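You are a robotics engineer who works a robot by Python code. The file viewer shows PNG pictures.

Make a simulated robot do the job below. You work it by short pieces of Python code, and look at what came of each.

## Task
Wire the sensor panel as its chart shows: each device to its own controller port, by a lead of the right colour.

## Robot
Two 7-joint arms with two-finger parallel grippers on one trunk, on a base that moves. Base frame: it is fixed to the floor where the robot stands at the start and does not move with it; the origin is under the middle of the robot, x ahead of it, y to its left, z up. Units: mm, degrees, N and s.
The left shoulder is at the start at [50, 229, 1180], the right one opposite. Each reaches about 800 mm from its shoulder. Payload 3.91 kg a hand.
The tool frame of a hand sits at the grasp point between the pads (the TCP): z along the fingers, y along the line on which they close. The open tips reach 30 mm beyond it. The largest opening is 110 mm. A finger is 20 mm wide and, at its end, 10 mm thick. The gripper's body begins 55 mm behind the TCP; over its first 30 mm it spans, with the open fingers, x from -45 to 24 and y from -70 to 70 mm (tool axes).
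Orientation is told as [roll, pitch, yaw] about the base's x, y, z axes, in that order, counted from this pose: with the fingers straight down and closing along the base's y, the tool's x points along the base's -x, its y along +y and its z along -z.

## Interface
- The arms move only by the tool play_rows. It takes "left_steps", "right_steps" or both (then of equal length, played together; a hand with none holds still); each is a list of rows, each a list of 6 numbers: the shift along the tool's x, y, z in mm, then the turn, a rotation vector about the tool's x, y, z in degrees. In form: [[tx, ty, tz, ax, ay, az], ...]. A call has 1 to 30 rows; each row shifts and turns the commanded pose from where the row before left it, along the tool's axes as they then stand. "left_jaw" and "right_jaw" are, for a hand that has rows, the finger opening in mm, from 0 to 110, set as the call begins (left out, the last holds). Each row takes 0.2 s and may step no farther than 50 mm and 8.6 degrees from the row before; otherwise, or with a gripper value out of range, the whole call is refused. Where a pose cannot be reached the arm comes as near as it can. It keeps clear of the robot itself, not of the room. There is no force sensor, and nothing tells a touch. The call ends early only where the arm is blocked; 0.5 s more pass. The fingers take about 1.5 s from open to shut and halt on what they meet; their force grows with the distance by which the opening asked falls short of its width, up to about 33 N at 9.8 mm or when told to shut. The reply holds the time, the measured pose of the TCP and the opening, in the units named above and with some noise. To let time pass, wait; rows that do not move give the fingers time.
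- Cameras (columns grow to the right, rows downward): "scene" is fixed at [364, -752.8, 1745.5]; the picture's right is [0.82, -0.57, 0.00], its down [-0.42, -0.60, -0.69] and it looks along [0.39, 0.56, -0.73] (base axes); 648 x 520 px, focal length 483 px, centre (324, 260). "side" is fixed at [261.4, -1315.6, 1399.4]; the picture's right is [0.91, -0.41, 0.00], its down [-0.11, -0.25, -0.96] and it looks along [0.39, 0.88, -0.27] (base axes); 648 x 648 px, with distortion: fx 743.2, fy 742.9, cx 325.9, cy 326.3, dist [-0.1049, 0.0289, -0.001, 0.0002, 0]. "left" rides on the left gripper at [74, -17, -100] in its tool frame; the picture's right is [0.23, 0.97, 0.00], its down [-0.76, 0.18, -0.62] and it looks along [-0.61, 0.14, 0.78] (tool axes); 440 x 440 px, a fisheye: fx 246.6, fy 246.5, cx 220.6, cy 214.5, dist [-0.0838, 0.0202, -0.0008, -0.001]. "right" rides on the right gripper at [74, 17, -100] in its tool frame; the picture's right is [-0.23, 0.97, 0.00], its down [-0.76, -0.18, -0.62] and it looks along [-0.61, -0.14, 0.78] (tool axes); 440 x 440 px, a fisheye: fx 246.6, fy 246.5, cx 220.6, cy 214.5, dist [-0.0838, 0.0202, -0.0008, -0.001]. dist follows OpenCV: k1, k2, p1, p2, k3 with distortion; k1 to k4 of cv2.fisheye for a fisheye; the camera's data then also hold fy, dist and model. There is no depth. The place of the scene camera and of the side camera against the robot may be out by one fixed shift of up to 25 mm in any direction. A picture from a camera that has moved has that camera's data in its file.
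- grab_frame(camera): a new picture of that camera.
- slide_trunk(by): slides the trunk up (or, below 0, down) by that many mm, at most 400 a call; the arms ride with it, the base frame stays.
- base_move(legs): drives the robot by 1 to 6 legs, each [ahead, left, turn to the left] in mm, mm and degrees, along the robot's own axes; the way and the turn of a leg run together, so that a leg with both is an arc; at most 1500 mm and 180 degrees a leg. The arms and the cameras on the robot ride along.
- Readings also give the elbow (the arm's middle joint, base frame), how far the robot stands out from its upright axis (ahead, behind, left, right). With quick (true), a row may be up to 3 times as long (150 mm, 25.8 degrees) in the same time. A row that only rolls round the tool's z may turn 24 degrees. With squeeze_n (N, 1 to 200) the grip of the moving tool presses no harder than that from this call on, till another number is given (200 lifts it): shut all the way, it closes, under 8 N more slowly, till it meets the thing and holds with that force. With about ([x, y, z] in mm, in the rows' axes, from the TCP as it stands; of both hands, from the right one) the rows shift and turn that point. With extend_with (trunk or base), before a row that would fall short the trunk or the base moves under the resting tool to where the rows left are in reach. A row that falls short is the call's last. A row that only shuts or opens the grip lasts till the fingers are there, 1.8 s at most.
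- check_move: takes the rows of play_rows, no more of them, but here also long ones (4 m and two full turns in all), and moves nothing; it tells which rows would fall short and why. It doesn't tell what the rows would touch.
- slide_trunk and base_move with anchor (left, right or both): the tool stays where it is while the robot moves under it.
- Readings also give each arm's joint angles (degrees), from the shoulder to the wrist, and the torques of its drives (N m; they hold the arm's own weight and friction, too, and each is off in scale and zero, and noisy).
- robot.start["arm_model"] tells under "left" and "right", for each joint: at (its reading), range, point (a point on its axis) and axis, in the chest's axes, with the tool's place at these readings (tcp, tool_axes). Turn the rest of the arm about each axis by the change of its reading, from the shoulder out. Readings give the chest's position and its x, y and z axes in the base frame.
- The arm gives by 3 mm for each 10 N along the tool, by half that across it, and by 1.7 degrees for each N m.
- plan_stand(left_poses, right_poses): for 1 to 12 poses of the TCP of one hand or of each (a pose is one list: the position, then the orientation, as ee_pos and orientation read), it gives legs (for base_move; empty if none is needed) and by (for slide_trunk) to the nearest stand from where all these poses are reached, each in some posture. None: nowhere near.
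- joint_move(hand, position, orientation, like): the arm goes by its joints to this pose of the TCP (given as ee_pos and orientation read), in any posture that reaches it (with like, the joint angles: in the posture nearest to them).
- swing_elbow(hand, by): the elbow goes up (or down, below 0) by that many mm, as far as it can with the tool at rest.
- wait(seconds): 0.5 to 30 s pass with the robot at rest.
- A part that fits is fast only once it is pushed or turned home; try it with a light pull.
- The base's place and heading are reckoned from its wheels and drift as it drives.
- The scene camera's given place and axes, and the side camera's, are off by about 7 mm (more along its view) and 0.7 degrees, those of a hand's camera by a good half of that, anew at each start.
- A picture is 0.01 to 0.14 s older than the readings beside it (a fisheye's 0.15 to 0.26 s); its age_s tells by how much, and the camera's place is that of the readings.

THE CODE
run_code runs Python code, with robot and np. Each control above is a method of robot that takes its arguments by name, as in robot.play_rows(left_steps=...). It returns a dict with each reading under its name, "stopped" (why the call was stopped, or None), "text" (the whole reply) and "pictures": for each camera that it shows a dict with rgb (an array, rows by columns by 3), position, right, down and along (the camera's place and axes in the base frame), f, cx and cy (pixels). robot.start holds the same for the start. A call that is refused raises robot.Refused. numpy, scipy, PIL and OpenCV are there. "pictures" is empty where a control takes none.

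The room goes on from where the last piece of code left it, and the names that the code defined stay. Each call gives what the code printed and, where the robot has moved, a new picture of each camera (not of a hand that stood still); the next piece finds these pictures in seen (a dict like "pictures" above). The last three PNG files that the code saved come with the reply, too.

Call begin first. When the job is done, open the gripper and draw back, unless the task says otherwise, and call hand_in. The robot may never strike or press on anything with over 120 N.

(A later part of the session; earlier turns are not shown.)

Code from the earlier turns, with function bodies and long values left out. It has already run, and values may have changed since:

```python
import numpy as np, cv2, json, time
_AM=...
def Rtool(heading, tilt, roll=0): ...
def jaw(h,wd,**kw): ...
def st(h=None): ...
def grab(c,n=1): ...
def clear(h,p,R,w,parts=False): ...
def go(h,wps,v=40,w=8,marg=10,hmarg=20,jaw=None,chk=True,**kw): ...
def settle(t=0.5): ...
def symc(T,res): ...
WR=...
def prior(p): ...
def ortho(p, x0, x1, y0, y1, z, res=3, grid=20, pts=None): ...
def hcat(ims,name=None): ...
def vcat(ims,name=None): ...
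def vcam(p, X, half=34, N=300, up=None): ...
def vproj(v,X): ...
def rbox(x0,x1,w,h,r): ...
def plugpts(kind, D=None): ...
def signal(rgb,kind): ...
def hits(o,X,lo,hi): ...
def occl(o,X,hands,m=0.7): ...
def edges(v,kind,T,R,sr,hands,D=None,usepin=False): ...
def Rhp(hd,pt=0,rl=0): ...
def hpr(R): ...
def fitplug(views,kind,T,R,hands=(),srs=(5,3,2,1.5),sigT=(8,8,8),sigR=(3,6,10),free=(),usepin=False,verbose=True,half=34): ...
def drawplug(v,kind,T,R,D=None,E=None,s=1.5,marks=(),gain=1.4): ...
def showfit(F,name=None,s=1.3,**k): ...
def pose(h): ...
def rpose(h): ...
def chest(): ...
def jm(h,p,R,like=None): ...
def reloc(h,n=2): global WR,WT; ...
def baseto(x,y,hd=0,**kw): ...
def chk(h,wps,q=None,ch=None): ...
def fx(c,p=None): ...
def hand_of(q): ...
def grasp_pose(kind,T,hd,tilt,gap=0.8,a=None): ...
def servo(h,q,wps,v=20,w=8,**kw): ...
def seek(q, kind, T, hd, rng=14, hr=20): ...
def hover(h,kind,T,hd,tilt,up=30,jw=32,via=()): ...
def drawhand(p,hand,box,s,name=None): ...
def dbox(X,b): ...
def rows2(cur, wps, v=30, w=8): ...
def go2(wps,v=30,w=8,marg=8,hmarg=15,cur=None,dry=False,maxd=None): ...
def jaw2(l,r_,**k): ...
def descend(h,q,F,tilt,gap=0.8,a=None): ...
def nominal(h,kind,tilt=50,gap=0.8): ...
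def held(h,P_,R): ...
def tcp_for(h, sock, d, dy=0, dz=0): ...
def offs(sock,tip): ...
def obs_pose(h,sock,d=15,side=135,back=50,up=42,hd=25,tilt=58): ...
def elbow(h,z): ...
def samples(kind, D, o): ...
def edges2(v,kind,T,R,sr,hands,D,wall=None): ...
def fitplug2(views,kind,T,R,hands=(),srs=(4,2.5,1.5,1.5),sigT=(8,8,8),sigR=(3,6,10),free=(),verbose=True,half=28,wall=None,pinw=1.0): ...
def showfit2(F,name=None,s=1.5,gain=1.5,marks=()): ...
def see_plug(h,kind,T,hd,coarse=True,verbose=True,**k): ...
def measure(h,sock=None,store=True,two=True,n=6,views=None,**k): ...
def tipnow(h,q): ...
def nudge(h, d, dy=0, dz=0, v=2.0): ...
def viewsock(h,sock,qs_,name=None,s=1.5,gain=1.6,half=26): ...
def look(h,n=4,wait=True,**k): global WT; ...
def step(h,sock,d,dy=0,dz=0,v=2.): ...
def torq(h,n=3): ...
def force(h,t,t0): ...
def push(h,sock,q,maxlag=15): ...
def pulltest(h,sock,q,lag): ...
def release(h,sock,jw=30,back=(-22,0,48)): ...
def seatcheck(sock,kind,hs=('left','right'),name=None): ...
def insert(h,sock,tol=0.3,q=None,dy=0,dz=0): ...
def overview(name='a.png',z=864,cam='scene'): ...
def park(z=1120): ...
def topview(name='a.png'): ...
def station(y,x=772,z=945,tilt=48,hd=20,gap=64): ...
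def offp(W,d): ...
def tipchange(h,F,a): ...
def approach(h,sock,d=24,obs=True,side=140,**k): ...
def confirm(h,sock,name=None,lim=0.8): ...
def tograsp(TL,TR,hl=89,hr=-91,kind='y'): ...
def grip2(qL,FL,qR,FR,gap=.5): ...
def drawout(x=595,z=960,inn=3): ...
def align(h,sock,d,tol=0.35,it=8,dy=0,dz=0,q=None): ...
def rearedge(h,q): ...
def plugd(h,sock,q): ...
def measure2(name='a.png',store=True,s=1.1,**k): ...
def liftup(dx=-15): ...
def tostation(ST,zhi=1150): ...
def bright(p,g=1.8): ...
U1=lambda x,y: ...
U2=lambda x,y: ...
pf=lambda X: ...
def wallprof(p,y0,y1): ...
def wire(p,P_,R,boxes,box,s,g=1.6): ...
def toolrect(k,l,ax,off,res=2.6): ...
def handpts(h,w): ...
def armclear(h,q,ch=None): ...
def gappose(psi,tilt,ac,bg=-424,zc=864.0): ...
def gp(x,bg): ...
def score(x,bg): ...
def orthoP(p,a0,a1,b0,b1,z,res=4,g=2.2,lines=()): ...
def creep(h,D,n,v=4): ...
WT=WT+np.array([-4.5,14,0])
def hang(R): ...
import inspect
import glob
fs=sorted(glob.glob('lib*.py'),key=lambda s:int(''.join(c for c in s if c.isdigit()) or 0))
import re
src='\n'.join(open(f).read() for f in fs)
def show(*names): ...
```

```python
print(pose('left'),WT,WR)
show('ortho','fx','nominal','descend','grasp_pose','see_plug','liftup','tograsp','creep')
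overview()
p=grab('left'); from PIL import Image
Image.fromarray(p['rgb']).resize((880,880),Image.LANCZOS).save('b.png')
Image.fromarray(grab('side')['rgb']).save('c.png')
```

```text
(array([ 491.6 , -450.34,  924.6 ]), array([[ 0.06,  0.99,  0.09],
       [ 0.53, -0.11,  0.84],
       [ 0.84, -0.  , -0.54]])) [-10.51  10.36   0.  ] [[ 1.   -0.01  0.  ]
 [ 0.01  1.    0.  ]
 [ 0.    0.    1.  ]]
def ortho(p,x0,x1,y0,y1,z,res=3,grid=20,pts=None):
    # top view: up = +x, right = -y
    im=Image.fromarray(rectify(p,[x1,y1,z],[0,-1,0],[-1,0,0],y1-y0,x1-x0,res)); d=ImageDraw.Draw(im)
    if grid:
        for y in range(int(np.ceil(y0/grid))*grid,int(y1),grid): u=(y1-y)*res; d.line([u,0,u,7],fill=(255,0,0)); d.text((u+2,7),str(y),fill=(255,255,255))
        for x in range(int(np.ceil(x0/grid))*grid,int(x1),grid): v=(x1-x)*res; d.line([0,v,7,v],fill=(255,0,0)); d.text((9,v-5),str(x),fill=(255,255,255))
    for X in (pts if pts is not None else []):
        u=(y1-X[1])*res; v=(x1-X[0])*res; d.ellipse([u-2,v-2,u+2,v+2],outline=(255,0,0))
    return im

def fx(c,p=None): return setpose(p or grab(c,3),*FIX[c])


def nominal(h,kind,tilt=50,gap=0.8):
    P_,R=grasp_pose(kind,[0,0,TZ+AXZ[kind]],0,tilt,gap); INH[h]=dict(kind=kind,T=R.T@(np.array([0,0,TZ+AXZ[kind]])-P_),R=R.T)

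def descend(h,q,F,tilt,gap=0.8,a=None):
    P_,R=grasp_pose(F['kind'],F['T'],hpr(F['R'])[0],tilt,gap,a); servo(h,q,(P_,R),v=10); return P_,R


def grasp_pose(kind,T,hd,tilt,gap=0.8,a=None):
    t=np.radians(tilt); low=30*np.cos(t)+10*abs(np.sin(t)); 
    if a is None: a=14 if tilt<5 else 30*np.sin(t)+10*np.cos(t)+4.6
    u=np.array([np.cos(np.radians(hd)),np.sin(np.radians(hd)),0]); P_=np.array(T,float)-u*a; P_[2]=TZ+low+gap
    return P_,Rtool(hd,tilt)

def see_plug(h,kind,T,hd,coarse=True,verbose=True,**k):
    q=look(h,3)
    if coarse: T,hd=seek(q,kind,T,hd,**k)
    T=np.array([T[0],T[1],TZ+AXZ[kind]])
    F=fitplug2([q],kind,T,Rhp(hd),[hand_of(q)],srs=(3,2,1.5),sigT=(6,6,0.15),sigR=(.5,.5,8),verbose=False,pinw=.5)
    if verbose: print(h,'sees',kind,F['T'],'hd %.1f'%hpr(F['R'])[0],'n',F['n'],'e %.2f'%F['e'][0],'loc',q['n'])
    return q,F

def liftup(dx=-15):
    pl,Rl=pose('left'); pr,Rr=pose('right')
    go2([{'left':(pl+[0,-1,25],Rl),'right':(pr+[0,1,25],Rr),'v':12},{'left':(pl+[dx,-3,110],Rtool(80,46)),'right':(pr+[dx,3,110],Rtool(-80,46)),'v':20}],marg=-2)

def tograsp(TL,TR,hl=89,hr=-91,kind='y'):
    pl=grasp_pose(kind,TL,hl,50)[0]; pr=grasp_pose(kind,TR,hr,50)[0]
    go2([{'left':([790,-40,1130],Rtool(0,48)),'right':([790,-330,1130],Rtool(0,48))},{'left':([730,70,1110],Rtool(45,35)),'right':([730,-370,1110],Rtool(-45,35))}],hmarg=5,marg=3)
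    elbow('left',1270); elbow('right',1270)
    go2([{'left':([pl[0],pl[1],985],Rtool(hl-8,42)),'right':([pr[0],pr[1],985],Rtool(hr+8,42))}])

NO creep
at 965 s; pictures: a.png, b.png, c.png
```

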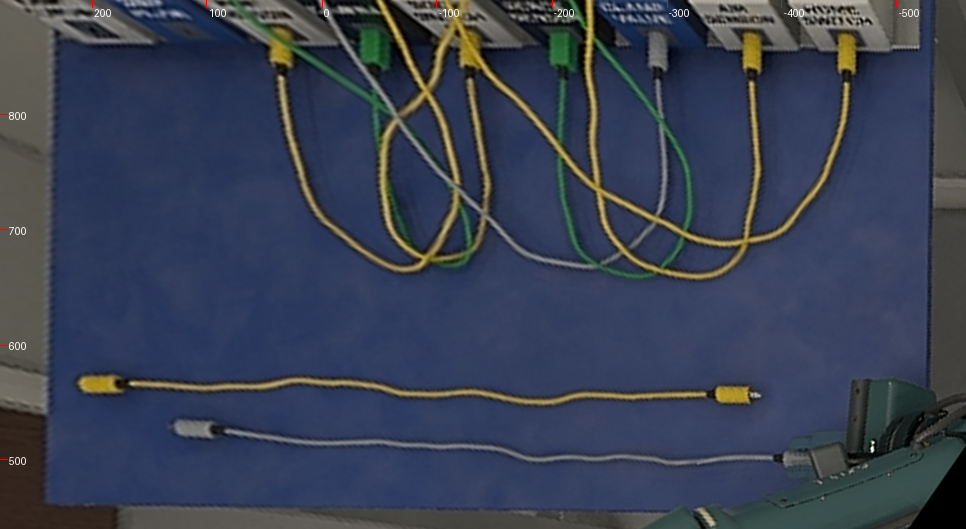

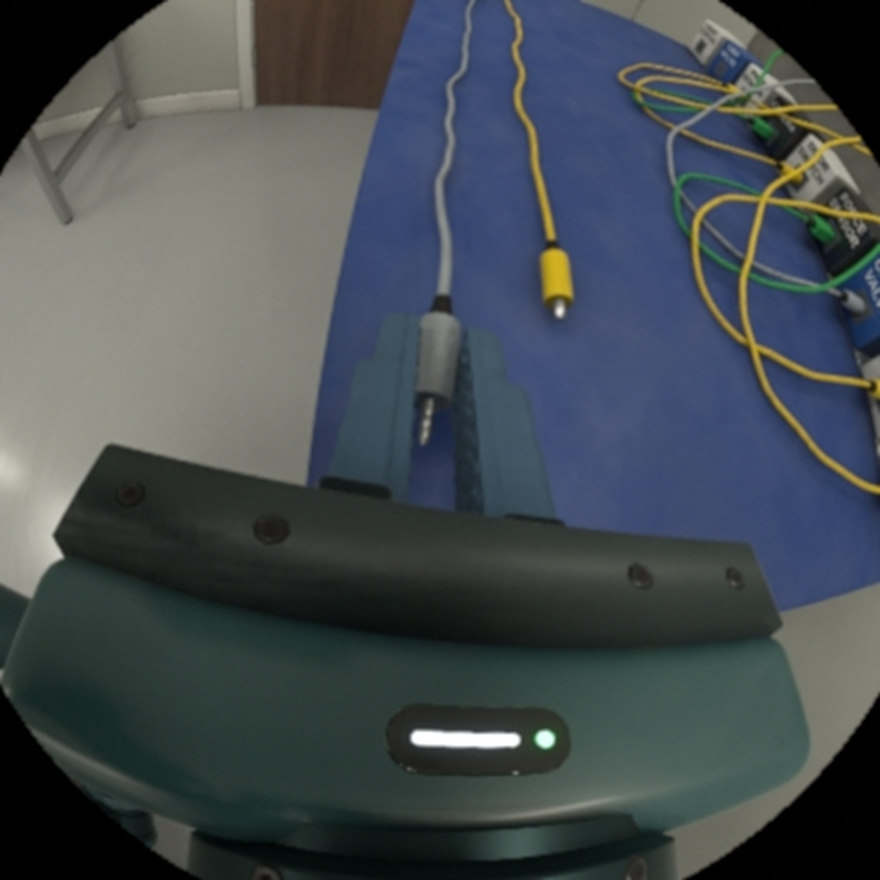

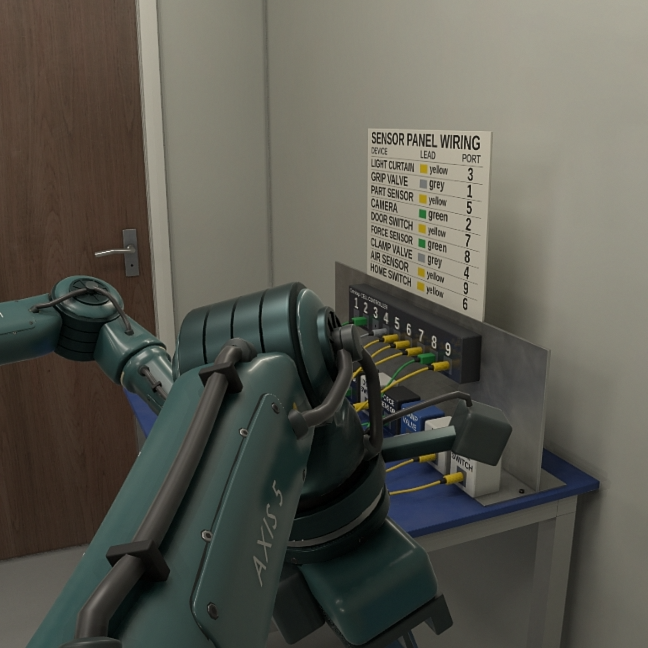

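```python
R=Rtool(88,60)
print(clear('left',np.array([502,-450,885.]),R,28))
go('left',[([502,-451,900],R,12),([502,-451,885.5],R,6)],marg=0)
settle(); print(pose('left')[0])
p=grab('left'); Image.fromarray(p['rgb']).resize((880,880),Image.LANCZOS).save('b.png')
```

```text
(np.float64(1.6), 'f-table')
[ 502.1  -450.66  888.1 ]
at 967 s; pictures: scene, left, side, b.png
```

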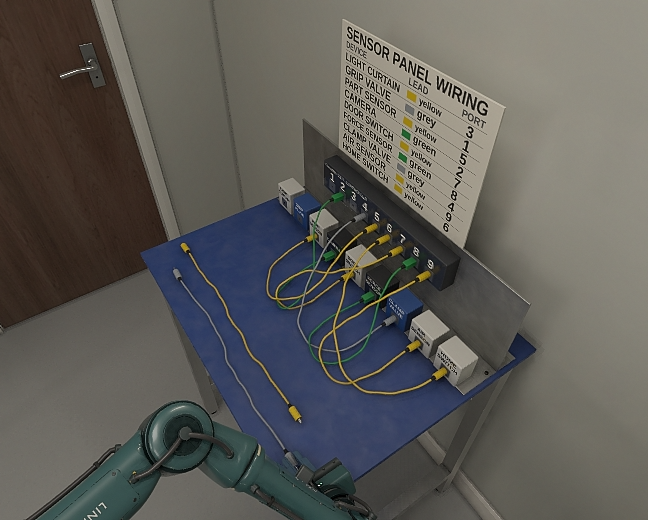

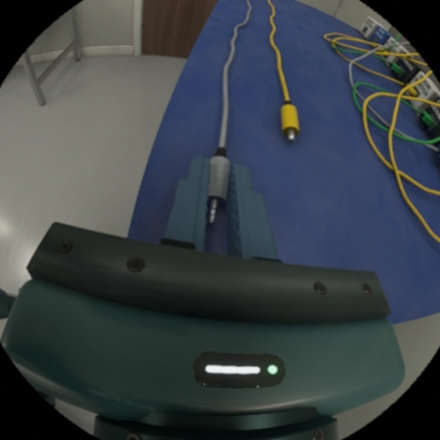

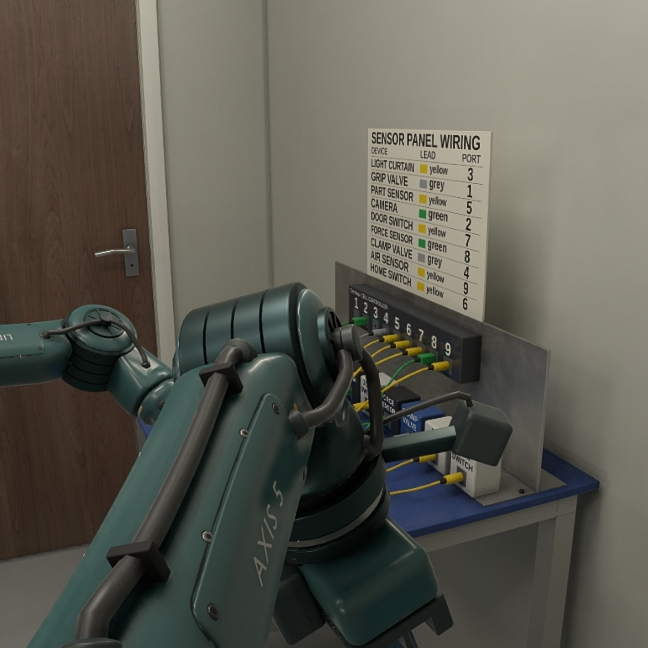

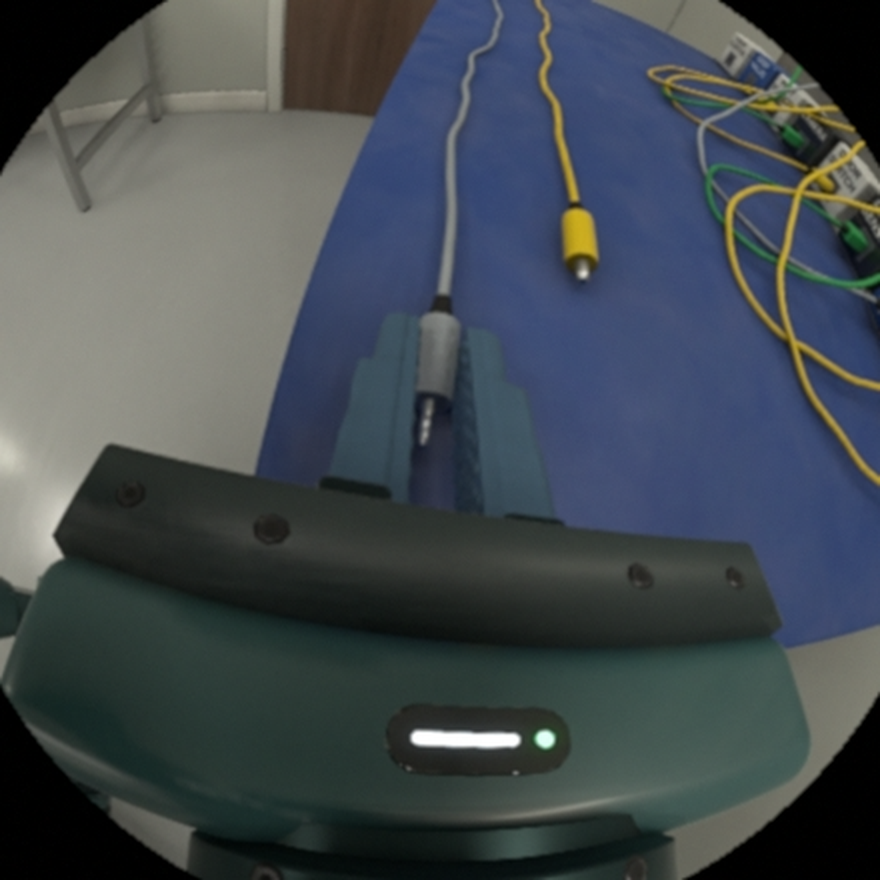

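```python
jaw('left',18); jaw('left',30); settle()
p0,R0=pose('left')
go('left',[(p0+[0,0,30],R0,10),(p0+[0,0,110],Rtool(80,50),25)],marg=0)
settle(); overview(); st()
```

```text
Traceback (most recent call last):
  File "code103", line 3, in <module>
    go('left',[(p0+[0,0,30],R0,10),(p0+[0,0,110],Rtool(80,50),25)],marg=0)
    ~~^^^^^^^^^^^^^^^^^^^^^^^^^^^^^^^^^^^^^^^^^^^^^^^^^^^^^^^^^^^^^^^^^^^^
Exception: too near: (np.float64(-7.9), 'b-table') hands 1000000000.0
at 969 s; pictures: scene, left, side
```

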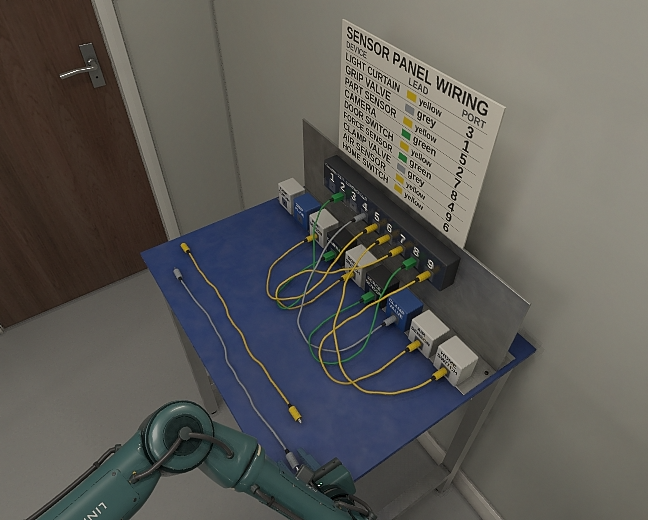

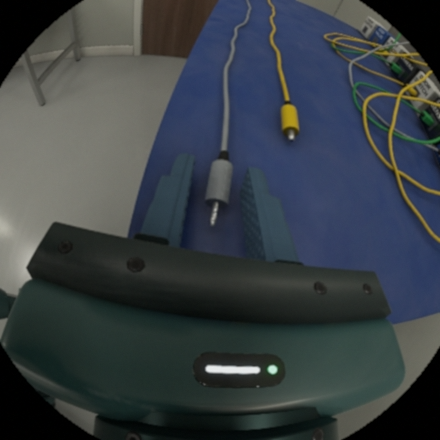

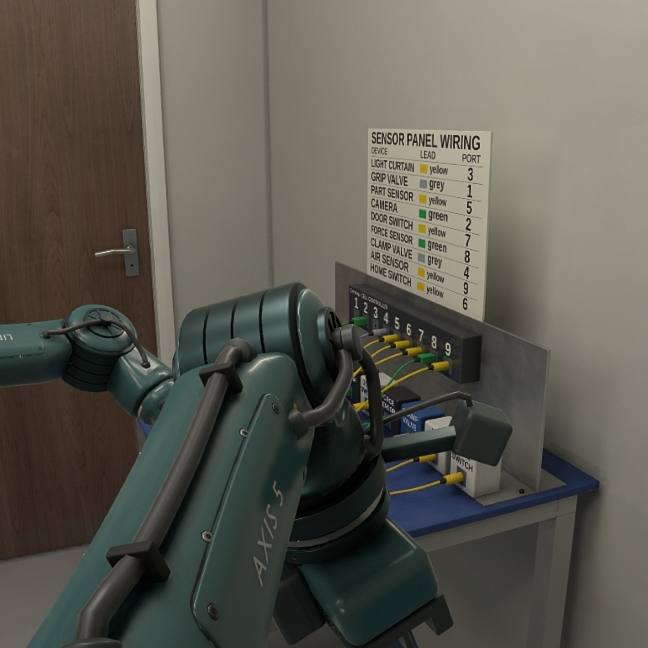

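```python
print([l for l in src.split('\n') if re.search(r'\bR0\b',l)][:8])
print(R0)
```

```text
['R0=np.diag([-1.,1,-1])', "def o2R(o): return Rot.from_euler('xyz',o,degrees=True).as_matrix()@R0", "def R2o(R): return Rot.from_matrix(R@R0).as_euler('xyz',degrees=True)"]
[[ 0.02  1.    0.03]
 [ 0.5  -0.03  0.86]
 [ 0.87 -0.   -0.5 ]]
at 969 s; pictures: none, as the robot has not moved
```

```python
R0=np.diag([-1.,1,-1])
pa,Ra=pose('left'); print(pa,Ra)
go('left',[(pa+[0,0,30],Ra,10),(pa+[0,0,110],Rtool(80,50),25)],marg=0)
settle(); overview(); st()
```

```text
[ 502.1  -450.66  888.1 ] [[ 0.02  1.    0.03]
 [ 0.5  -0.03  0.86]
 [ 0.87 -0.   -0.5 ]]
left [507.5, -465.7, 997.7] [0.3, 50.2, -100.2] w 30.3 q [103, 32, -119, 97, 68, -107, -37] elb [332.6, -379.7, 1236.2]
right [413.8, -1022.5, 1128.4] [0.0, 20.1, 179.2] w 29.5 q [117, 68, -94, 124, 93, -90, -123] elb [174.5, -1262.8, 1245.2]
chest [8.5, -749.4, 1184.0] base [10.7, -751.4, -0.5] t 971.7
at 972 s; pictures: scene, left, side, a.png
```

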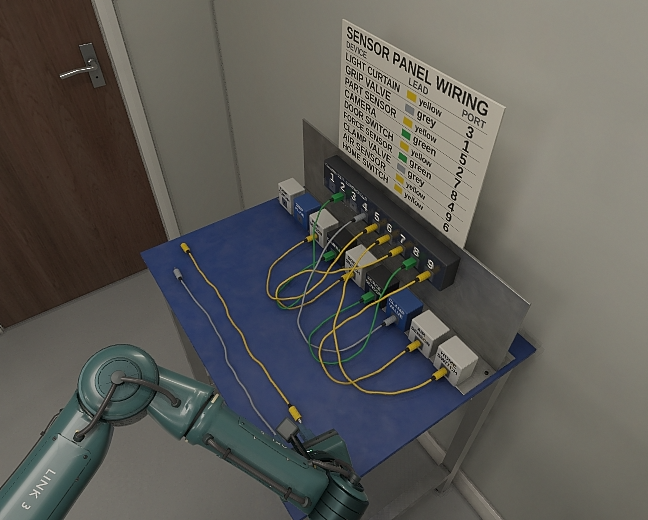

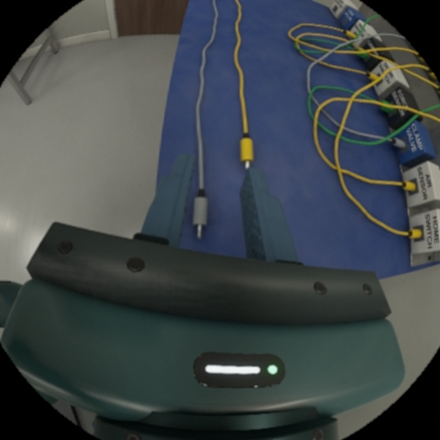

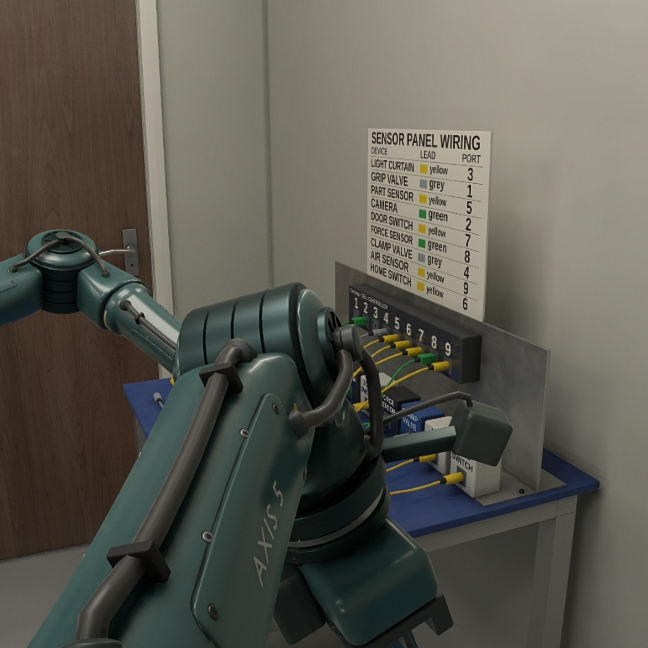

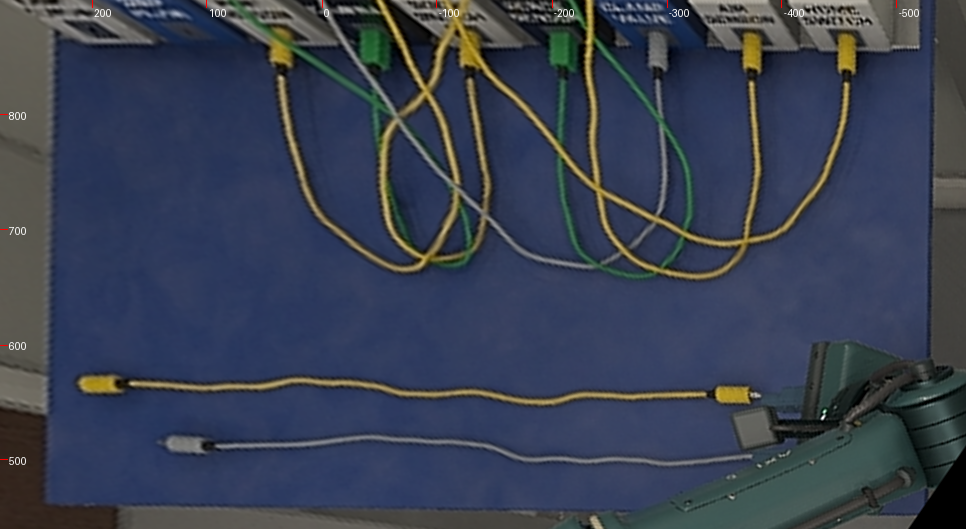

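```python
go2([{'left':([520,-490,1110],Rtool(55,38))},{'left':([540,-540,1130],Rtool(20,38))}])
st()
r=baseto(20,-147); print(r['text'][-400:])
st(); print(chest())
```

```text
left [546.7, -555.0, 1128.0] [0.1, 38.0, -160.8] w 30.3 q [117, 42, -106, 107, 72, -83, -94] elb [282.7, -334.2, 1292.2]
right [413.8, -1022.6, 1128.7] [0.0, 20.1, 179.2] w 29.5 q [117, 68, -94, 124, 93, -90, -123] elb [175.5, -1262.1, 1239.9]
chest [8.9, -750.3, 1185.0] base [10.6, -751.4, -0.5] t 974.0
6.6, 67.5, -94.2, 124.5, 93.1, -90.1, -123.1]
right_joint torques: [9.37, -2.39, 4.58, -2.58, -0.44, 0.36, 0.04]
right_elbow: [187.2, -675.7, 1246.2]
trunk travel left (down, up): [-404.0, 99.0]
robot x, y, heading: [25.0, -163.7, -1.0]
stands out: [569.0, 295.0, 487.0, 570.0]
chest position: [25.4, -164.8, 1183.7]
chest axes: [[0.9998, -0.0217, 0.0], [0.0217, 0.9998, -0.0002], [0.0, 0.0002, 1.0]]
left [566.1, 29.1, 1129.8] [0.3, 38.1, -161.1] w 30.3 q [117, 42, -106, 107, 72, -83, -94] elb [305.2, 250.7, 1290.3]
right [428.4, -439.3, 1128.7] [0.0, 20.0, 178.6] w 29.5 q [117, 68, -94, 124, 93, -90, -123] elb [187.2, -675.7, 1246.2]
chest [25.4, -164.8, 1183.7] base [25.0, -163.7, -1.0] t 979.9
[  16.17 -154.24 1183.7 ]
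at 980 s; pictures: scene, right, left, side
```

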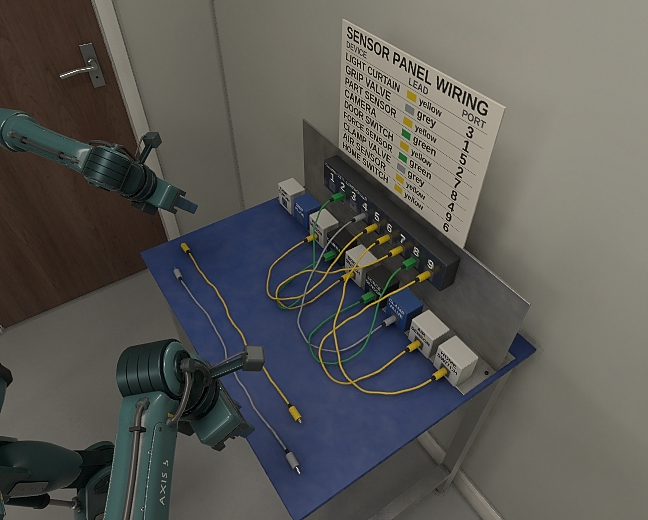

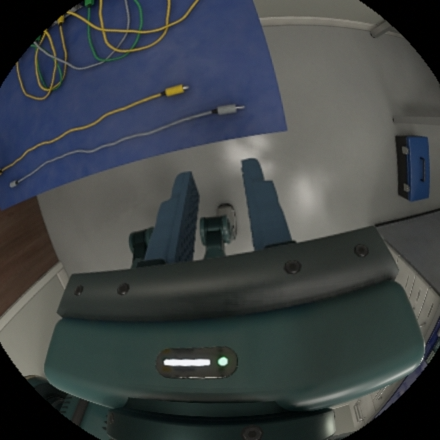

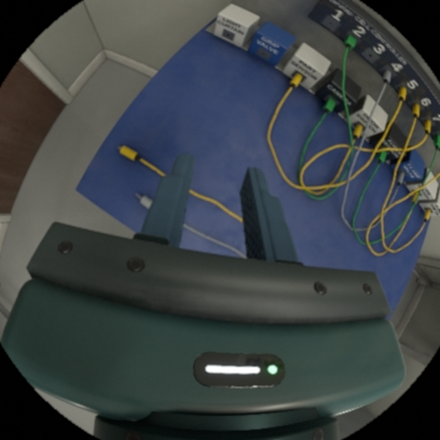

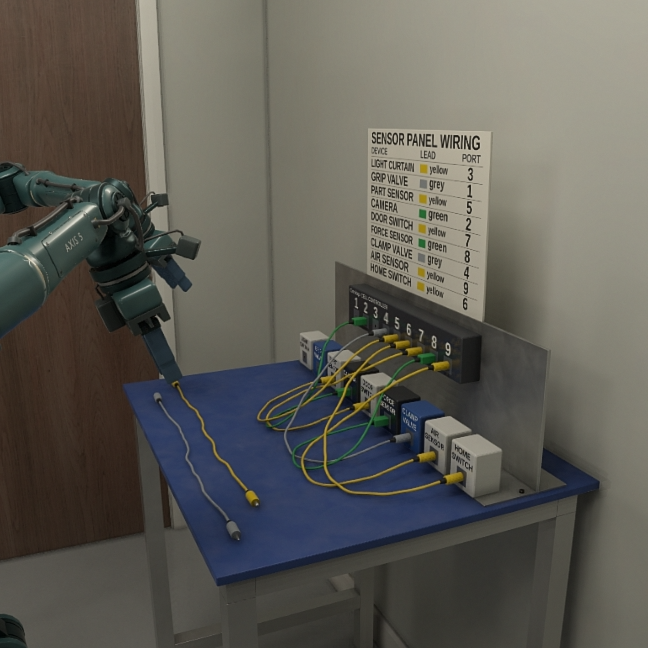

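```python
go2([{'left':([540,-20,1130],Rtool(0,46)),'right':([540,-340,1130],Rtool(0,46))}])
baseto(115,-150)
go2([{'left':([720,-30,1130],Rtool(0,48)),'right':([720,-330,1130],Rtool(0,48))}])
settle(); q=reloc('right'); q=reloc('left'); st(); print(chest()); overview()
```

```text
reloc weak 0 -1
reloc left n 19 err 0.09 dx [-4.78  7.89 -0.5  -0.11  0.12  1.35] WT [-15.7    1.64   0.  ] yaw 1.80
left [731.5, -46.6, 1129.9] [0.1, 48.0, 179.7] w 30.3 q [110, 33, -104, 98, 61, -67, -106] elb [436.5, 212.9, 1272.9]
right [726.6, -346.5, 1129.6] [-0.1, 48.1, 179.7] w 29.5 q [105, 41, -97, 99, 59, -67, -115] elb [403.2, -584.9, 1247.7]
chest [122.9, -160.1, 1183.3] base [125.3, -160.8, -1.3] t 984.5
[ 112.16 -154.52 1183.3 ]
at 985 s; pictures: scene, right, left, side, a.png
```

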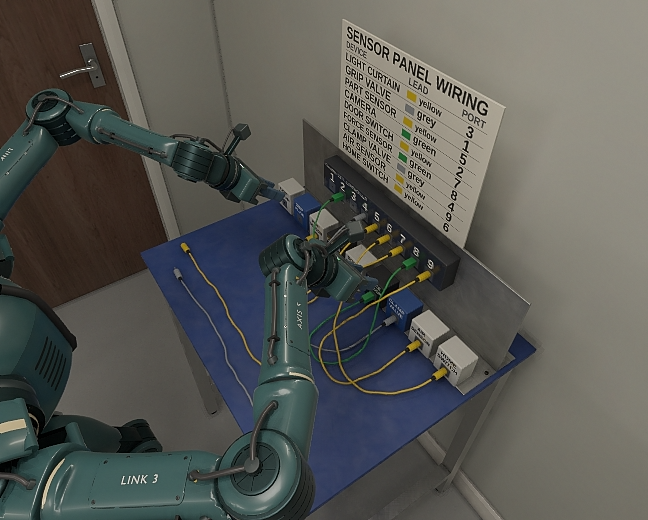

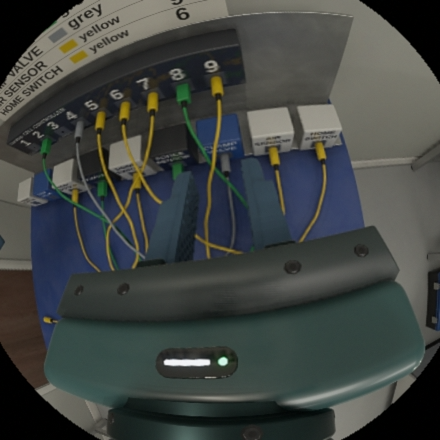

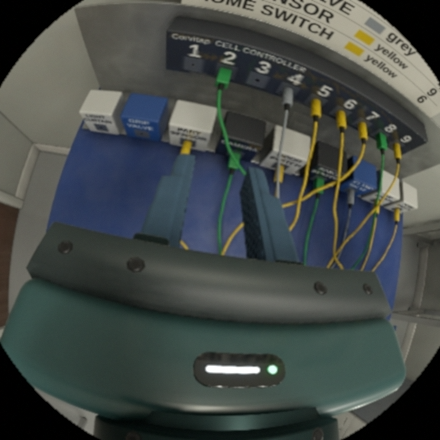

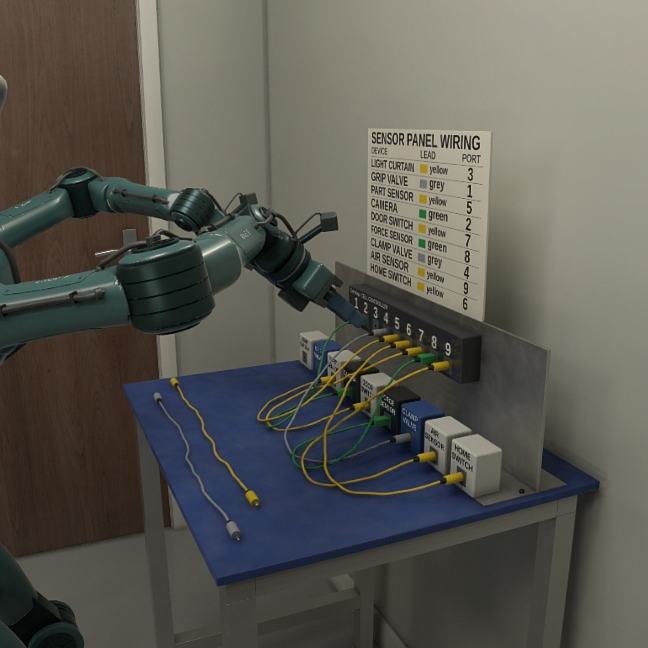

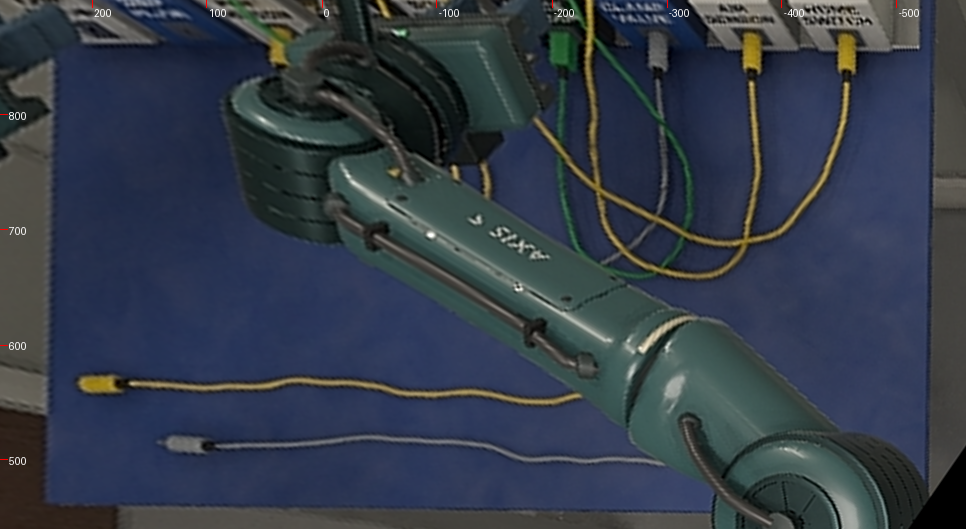

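```python
q=reloc('right'); q=reloc('left'); print(chest())
go2([{'left':([560,60,1110],Rtool(45,35)),'right':([560,-375,1110],Rtool(-45,35))}])
elbow('left',1270); elbow('right',1270)
TL=np.array([513,135,865.]); TR=np.array([501,-440,865.])
pl=grasp_pose('s',TL,88,50)[0]; pr=grasp_pose('s',TR,-91,50)[0]; print(pl,pr)
go2([{'left':([pl[0],pl[1],985],Rtool(80,42)),'right':([pr[0],pr[1],985],Rtool(-83,42))}])
st()
```

```text
reloc right n 12 err 0.05 dx [-1.04  0.77  0.79 -0.06 -0.1   0.14] WT [-17.56   0.72   0.  ] yaw 1.94
reloc left n 19 err 0.05 dx [ 1.37 -1.67 -0.36 -0.02  0.09  0.02] WT [-16.19  -1.15   0.  ] yaw 1.95
[ 112.09 -156.97 1183.3 ]
[511.81 101.01 887.44] [ 501.59 -406.    887.44]
left [532.1, 83.5, 984.9] [0.3, 41.8, -101.8] w 30.3 q [105, 35, -119, 118, 77, -106, -21] elb [438.3, 228.9, 1242.8]
right [503.9, -420.7, 985.9] [-0.4, 42.2, 94.6] w 29.5 q [108, 34, -122, 120, 82, -105, -14] elb [420.5, -556.5, 1255.2]
chest [122.7, -160.1, 1182.8] base [125.3, -160.8, -1.3] t 988.7
at 989 s; pictures: scene, right, left, side
```

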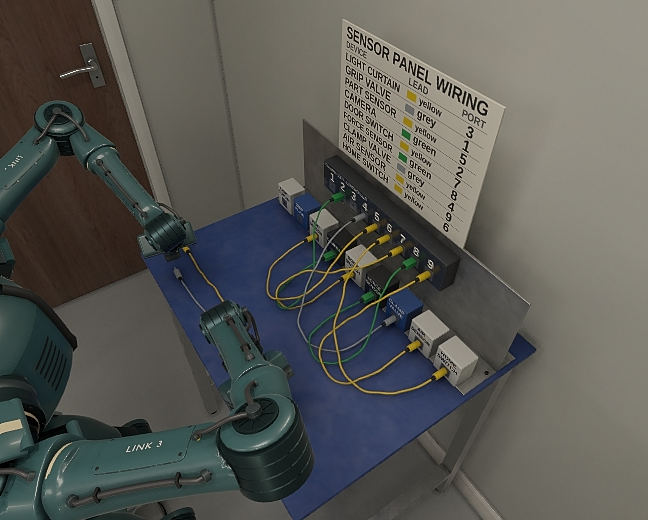

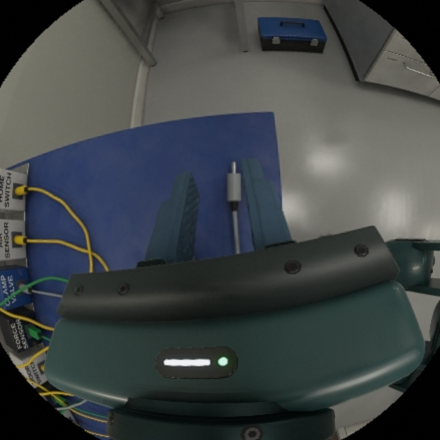

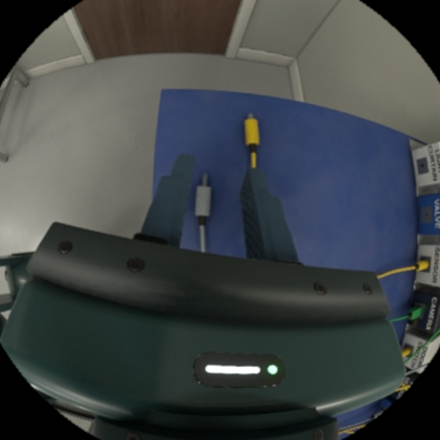

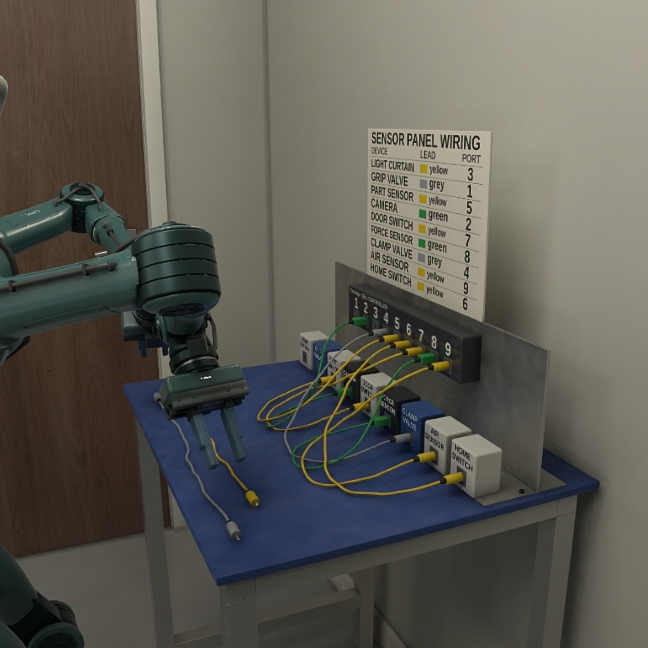

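```python
print(_AM['left']['rg'].T)
qL,FL=hover('left','s',TL,88,50,jw=28)
qR,FR=hover('right','s',TR,-91,50,jw=28)
hcat([showfit2(FL,s=1.1),showfit2(FR,s=1.1)],'a.png'); st()
```

```text
[[ -66.  -23. -147.    2. -164. -115. -172.]
 [ 170.  147.  147.  144.  164.  115.  172.]]
left sees s [516.36 125.75 866.72] hd 85.7 n [118] e 0.17 loc 0
left sees s [516.91 126.24 866.75] hd 85.7 n [116] e 0.16 loc 0
right sees s [ 501.65 -447.79  866.7 ] hd -92.8 n [109] e 0.09 loc 0
right sees s [ 500.78 -448.39  866.68] hd -92.5 n [116] e 0.14 loc 0
left [533.6, 75.7, 905.9] [-0.1, 50.1, -96.4] w 28.1 q [94, 25, -125, 106, 73, -106, -11] elb [471.5, 179.2, 1192.2]
right [506.4, -431.7, 908.7] [0.0, 50.0, 85.0] w 29.5 q [96, 27, -127, 107, 79, -105, -6] elb [449.6, -521.2, 1199.6]
chest [123.1, -160.2, 1184.9] base [125.3, -160.8, -1.3] t 994.3
at 994 s; pictures: scene, right, left, side, a.png
```

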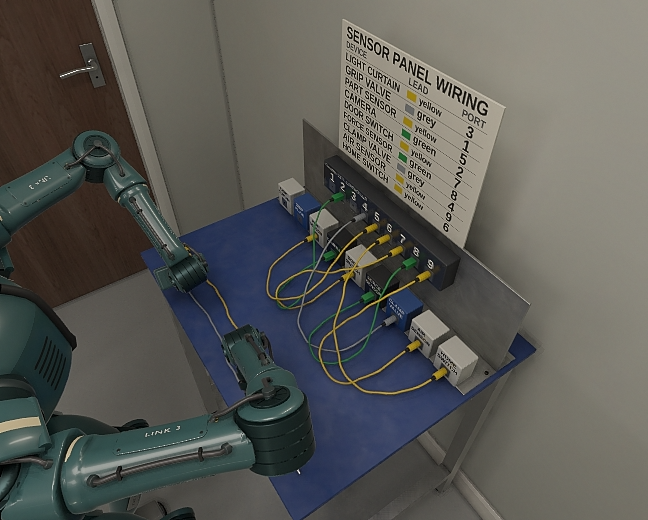

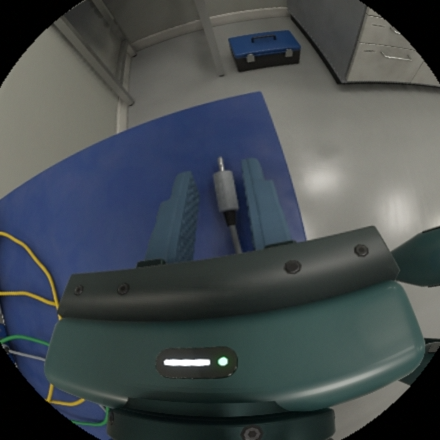

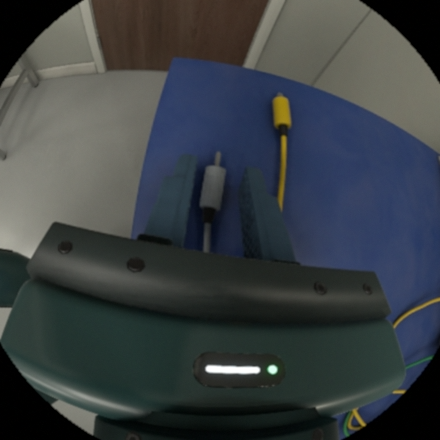

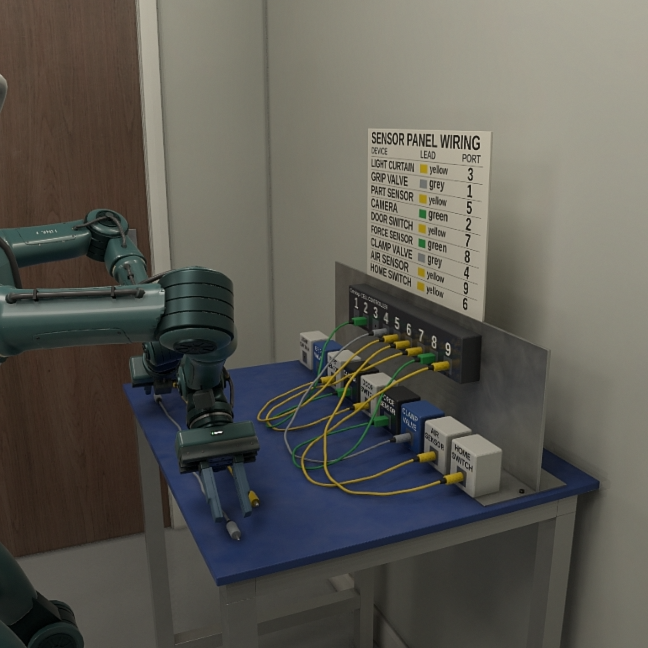

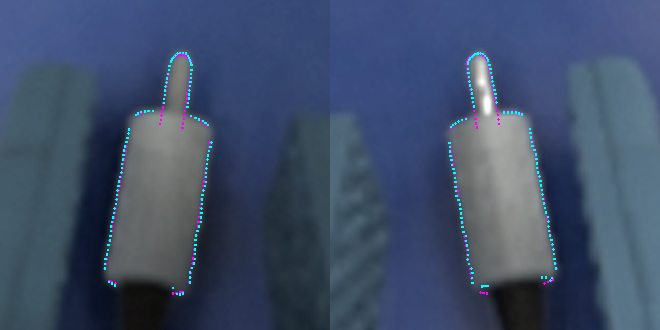

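```python
grip2(qL,FL,qR,FR,gap=.5)
pl,Rl=pose('left'); pr,Rr=pose('right')
go2([{'left':(pl+[0,-1,25],Rl),'right':(pr+[0,1,25],Rr),'v':12},{'left':(pl+[0,-4,100],Rtool(77,47)),'right':(pr+[0,4,100],Rtool(-77,47)),'v':20}],marg=-2)
st()
```

```text
widths 12.5 12.7 z 888.1 887.2
left [534.1, 73.5, 986.1] [0.4, 46.9, -105.0] w 12.5 q [109, 29, -124, 118, 78, -105, -19] elb [448.1, 199.8, 1257.4]
right [507.1, -426.6, 987.7] [0.3, 46.9, 101.3] w 12.7 q [109, 32, -125, 121, 78, -106, -17] elb [425.4, -548.3, 1259.7]
chest [122.3, -160.5, 1181.6] base [125.3, -160.8, -1.3] t 999.1
at 999 s; pictures: scene, right, left, side
```

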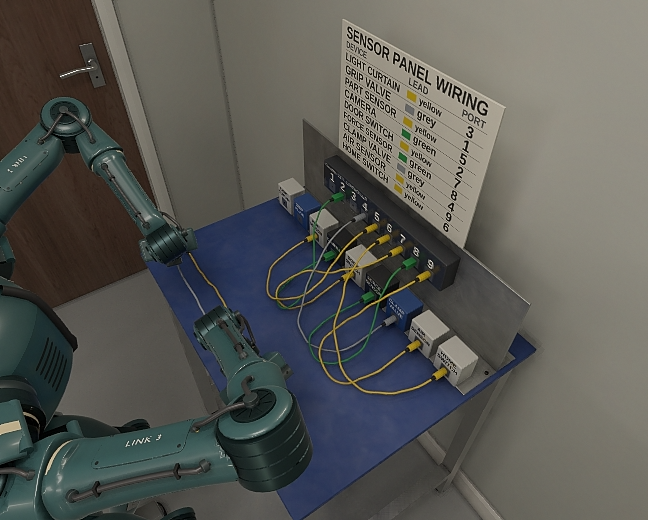

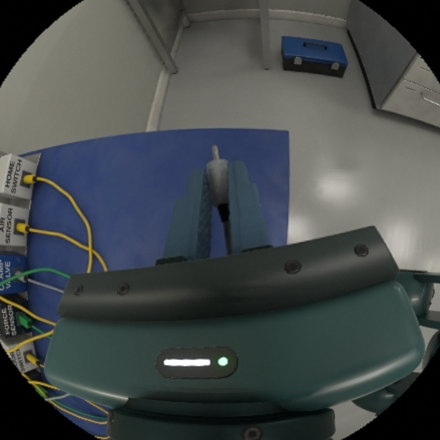

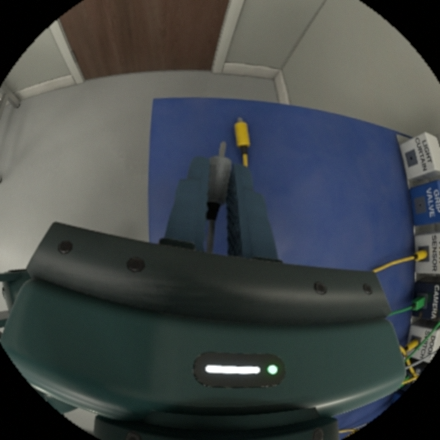

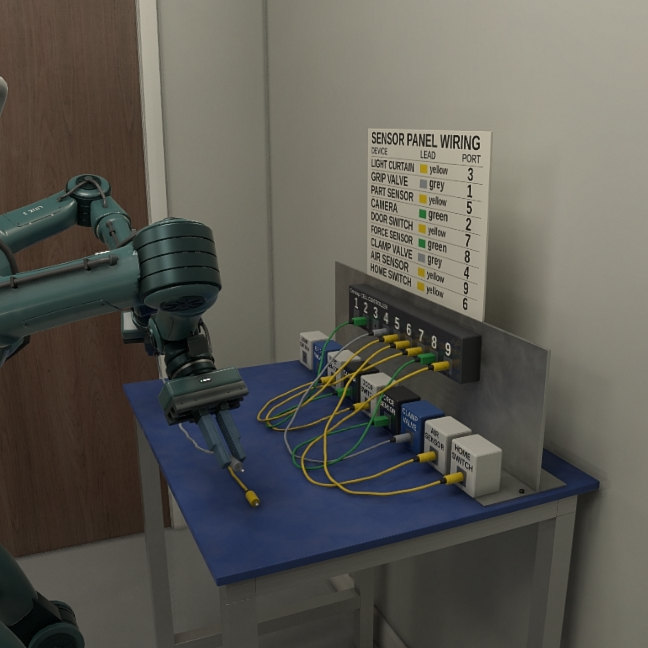

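```python
go2([{'left':([550,50,1120],Rtool(45,42)),'right':([550,-370,1120],Rtool(-45,42))},{'left':([600,-10,1150],Rtool(0,45)),'right':([600,-300,1150],Rtool(0,45))}])
r=baseto(290,-147); settle(); reloc('left'); reloc('right'); print(chest()); st()
```

```text
reloc left n 16 err 0.05 dx [ 1.56  1.93 -1.28 -0.09  0.02  0.16] WT [-14.59  -1.31   0.  ] yaw 2.11
reloc right n 11 err 0.06 dx [-0.48 -0.2  -0.48 -0.04 -0.02 -0.13] WT [-14.34   0.3    0.  ] yaw 1.97
[ 290.2 -146.6 1184.7]
left [791.8, -26.7, 1149.1] [-0.6, 44.8, 178.0] w 12.5 q [124, 42, -108, 121, 69, -73, -97] elb [563.1, 256.3, 1318.6]
right [782.1, -318.0, 1150.2] [0.0, 44.8, 177.9] w 12.8 q [125, 44, -109, 123, 69, -74, -96] elb [535.9, -591.6, 1315.2]
chest [299.3, -157.3, 1184.7] base [301.3, -158.6, -1.1] t 1005.4
at 1005 s; pictures: scene, right, left, side
```

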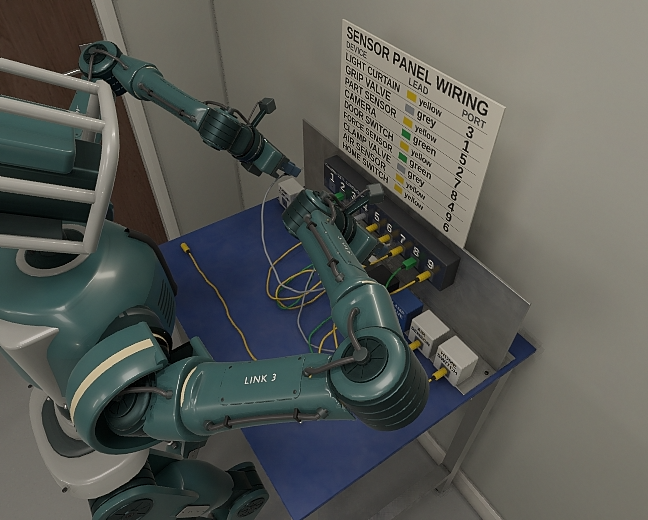

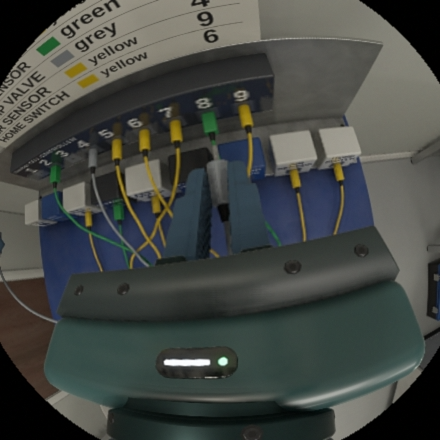

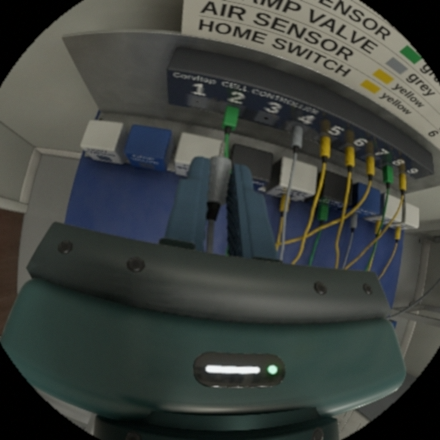

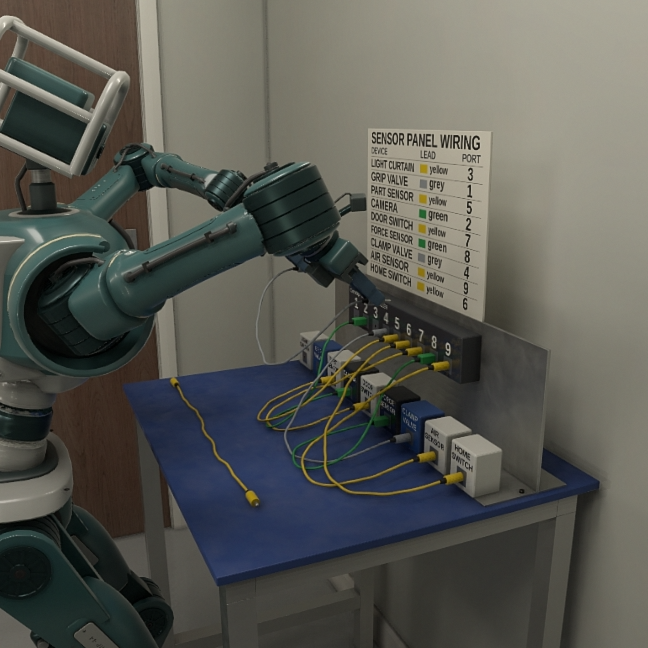

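```python
go2([{'left':([765,200,1140],Rtool(0,45)),'right':([765,0,1140],Rtool(0,45))}])
elbow('left',1200); elbow('right',1200)
ST=station(108,x=775,z=945,tilt=45,gap=67)
go2([offp(ST,[0,0,110]),ST],hmarg=10)
F,G=measure2(); st()
```

```text
s T [803.6  164.28 923.36] hpr [-19.79  -6.23  -0.23] sdtip [0.17 0.14 0.25] sdR [0.4  1.22 0.46] n [41, 51] e [0.11 0.1 ] {}
 loc [(8, 0.12), (11, 0.05)] inhand T [ 5.79  0.59 37.8 ] tip change(plug axes) [-1.35 -0.61  0.62] rot [-0.    0.99 -0.1 ] 
s T [803.82  53.13 922.47] hpr [19.98 -4.06 -0.14] sdtip [0.18 0.14 0.31] sdR [0.4  1.31 0.43] n [48, 28] e [0.09 0.18] {}
 loc [(11, 0.05), (8, 0.12)] inhand T [ 7.13  0.44 37.77] tip change(plug axes) [-0.46 -0.45  2.12] rot [ 0.   -0.79 -0.01] 
rear -28.89999999999987 -28.399999999999864
left [795.9, 146.9, 946.3] [0.4, 44.8, 158.6] w 12.5 q [78, 79, -96, 116, 56, -34, -146] elb [438.1, 364.3, 1161.5]
right [791.7, 14.3, 944.3] [0.1, 45.1, -161.9] w 12.7 q [74, -9, -92, 80, 30, -75, -102] elb [635.3, -324.5, 1095.4]
chest [300.0, -156.2, 1183.0] base [301.2, -158.6, -1.1] t 1013.8
at 1014 s; pictures: scene, right, left, side, a.png
```

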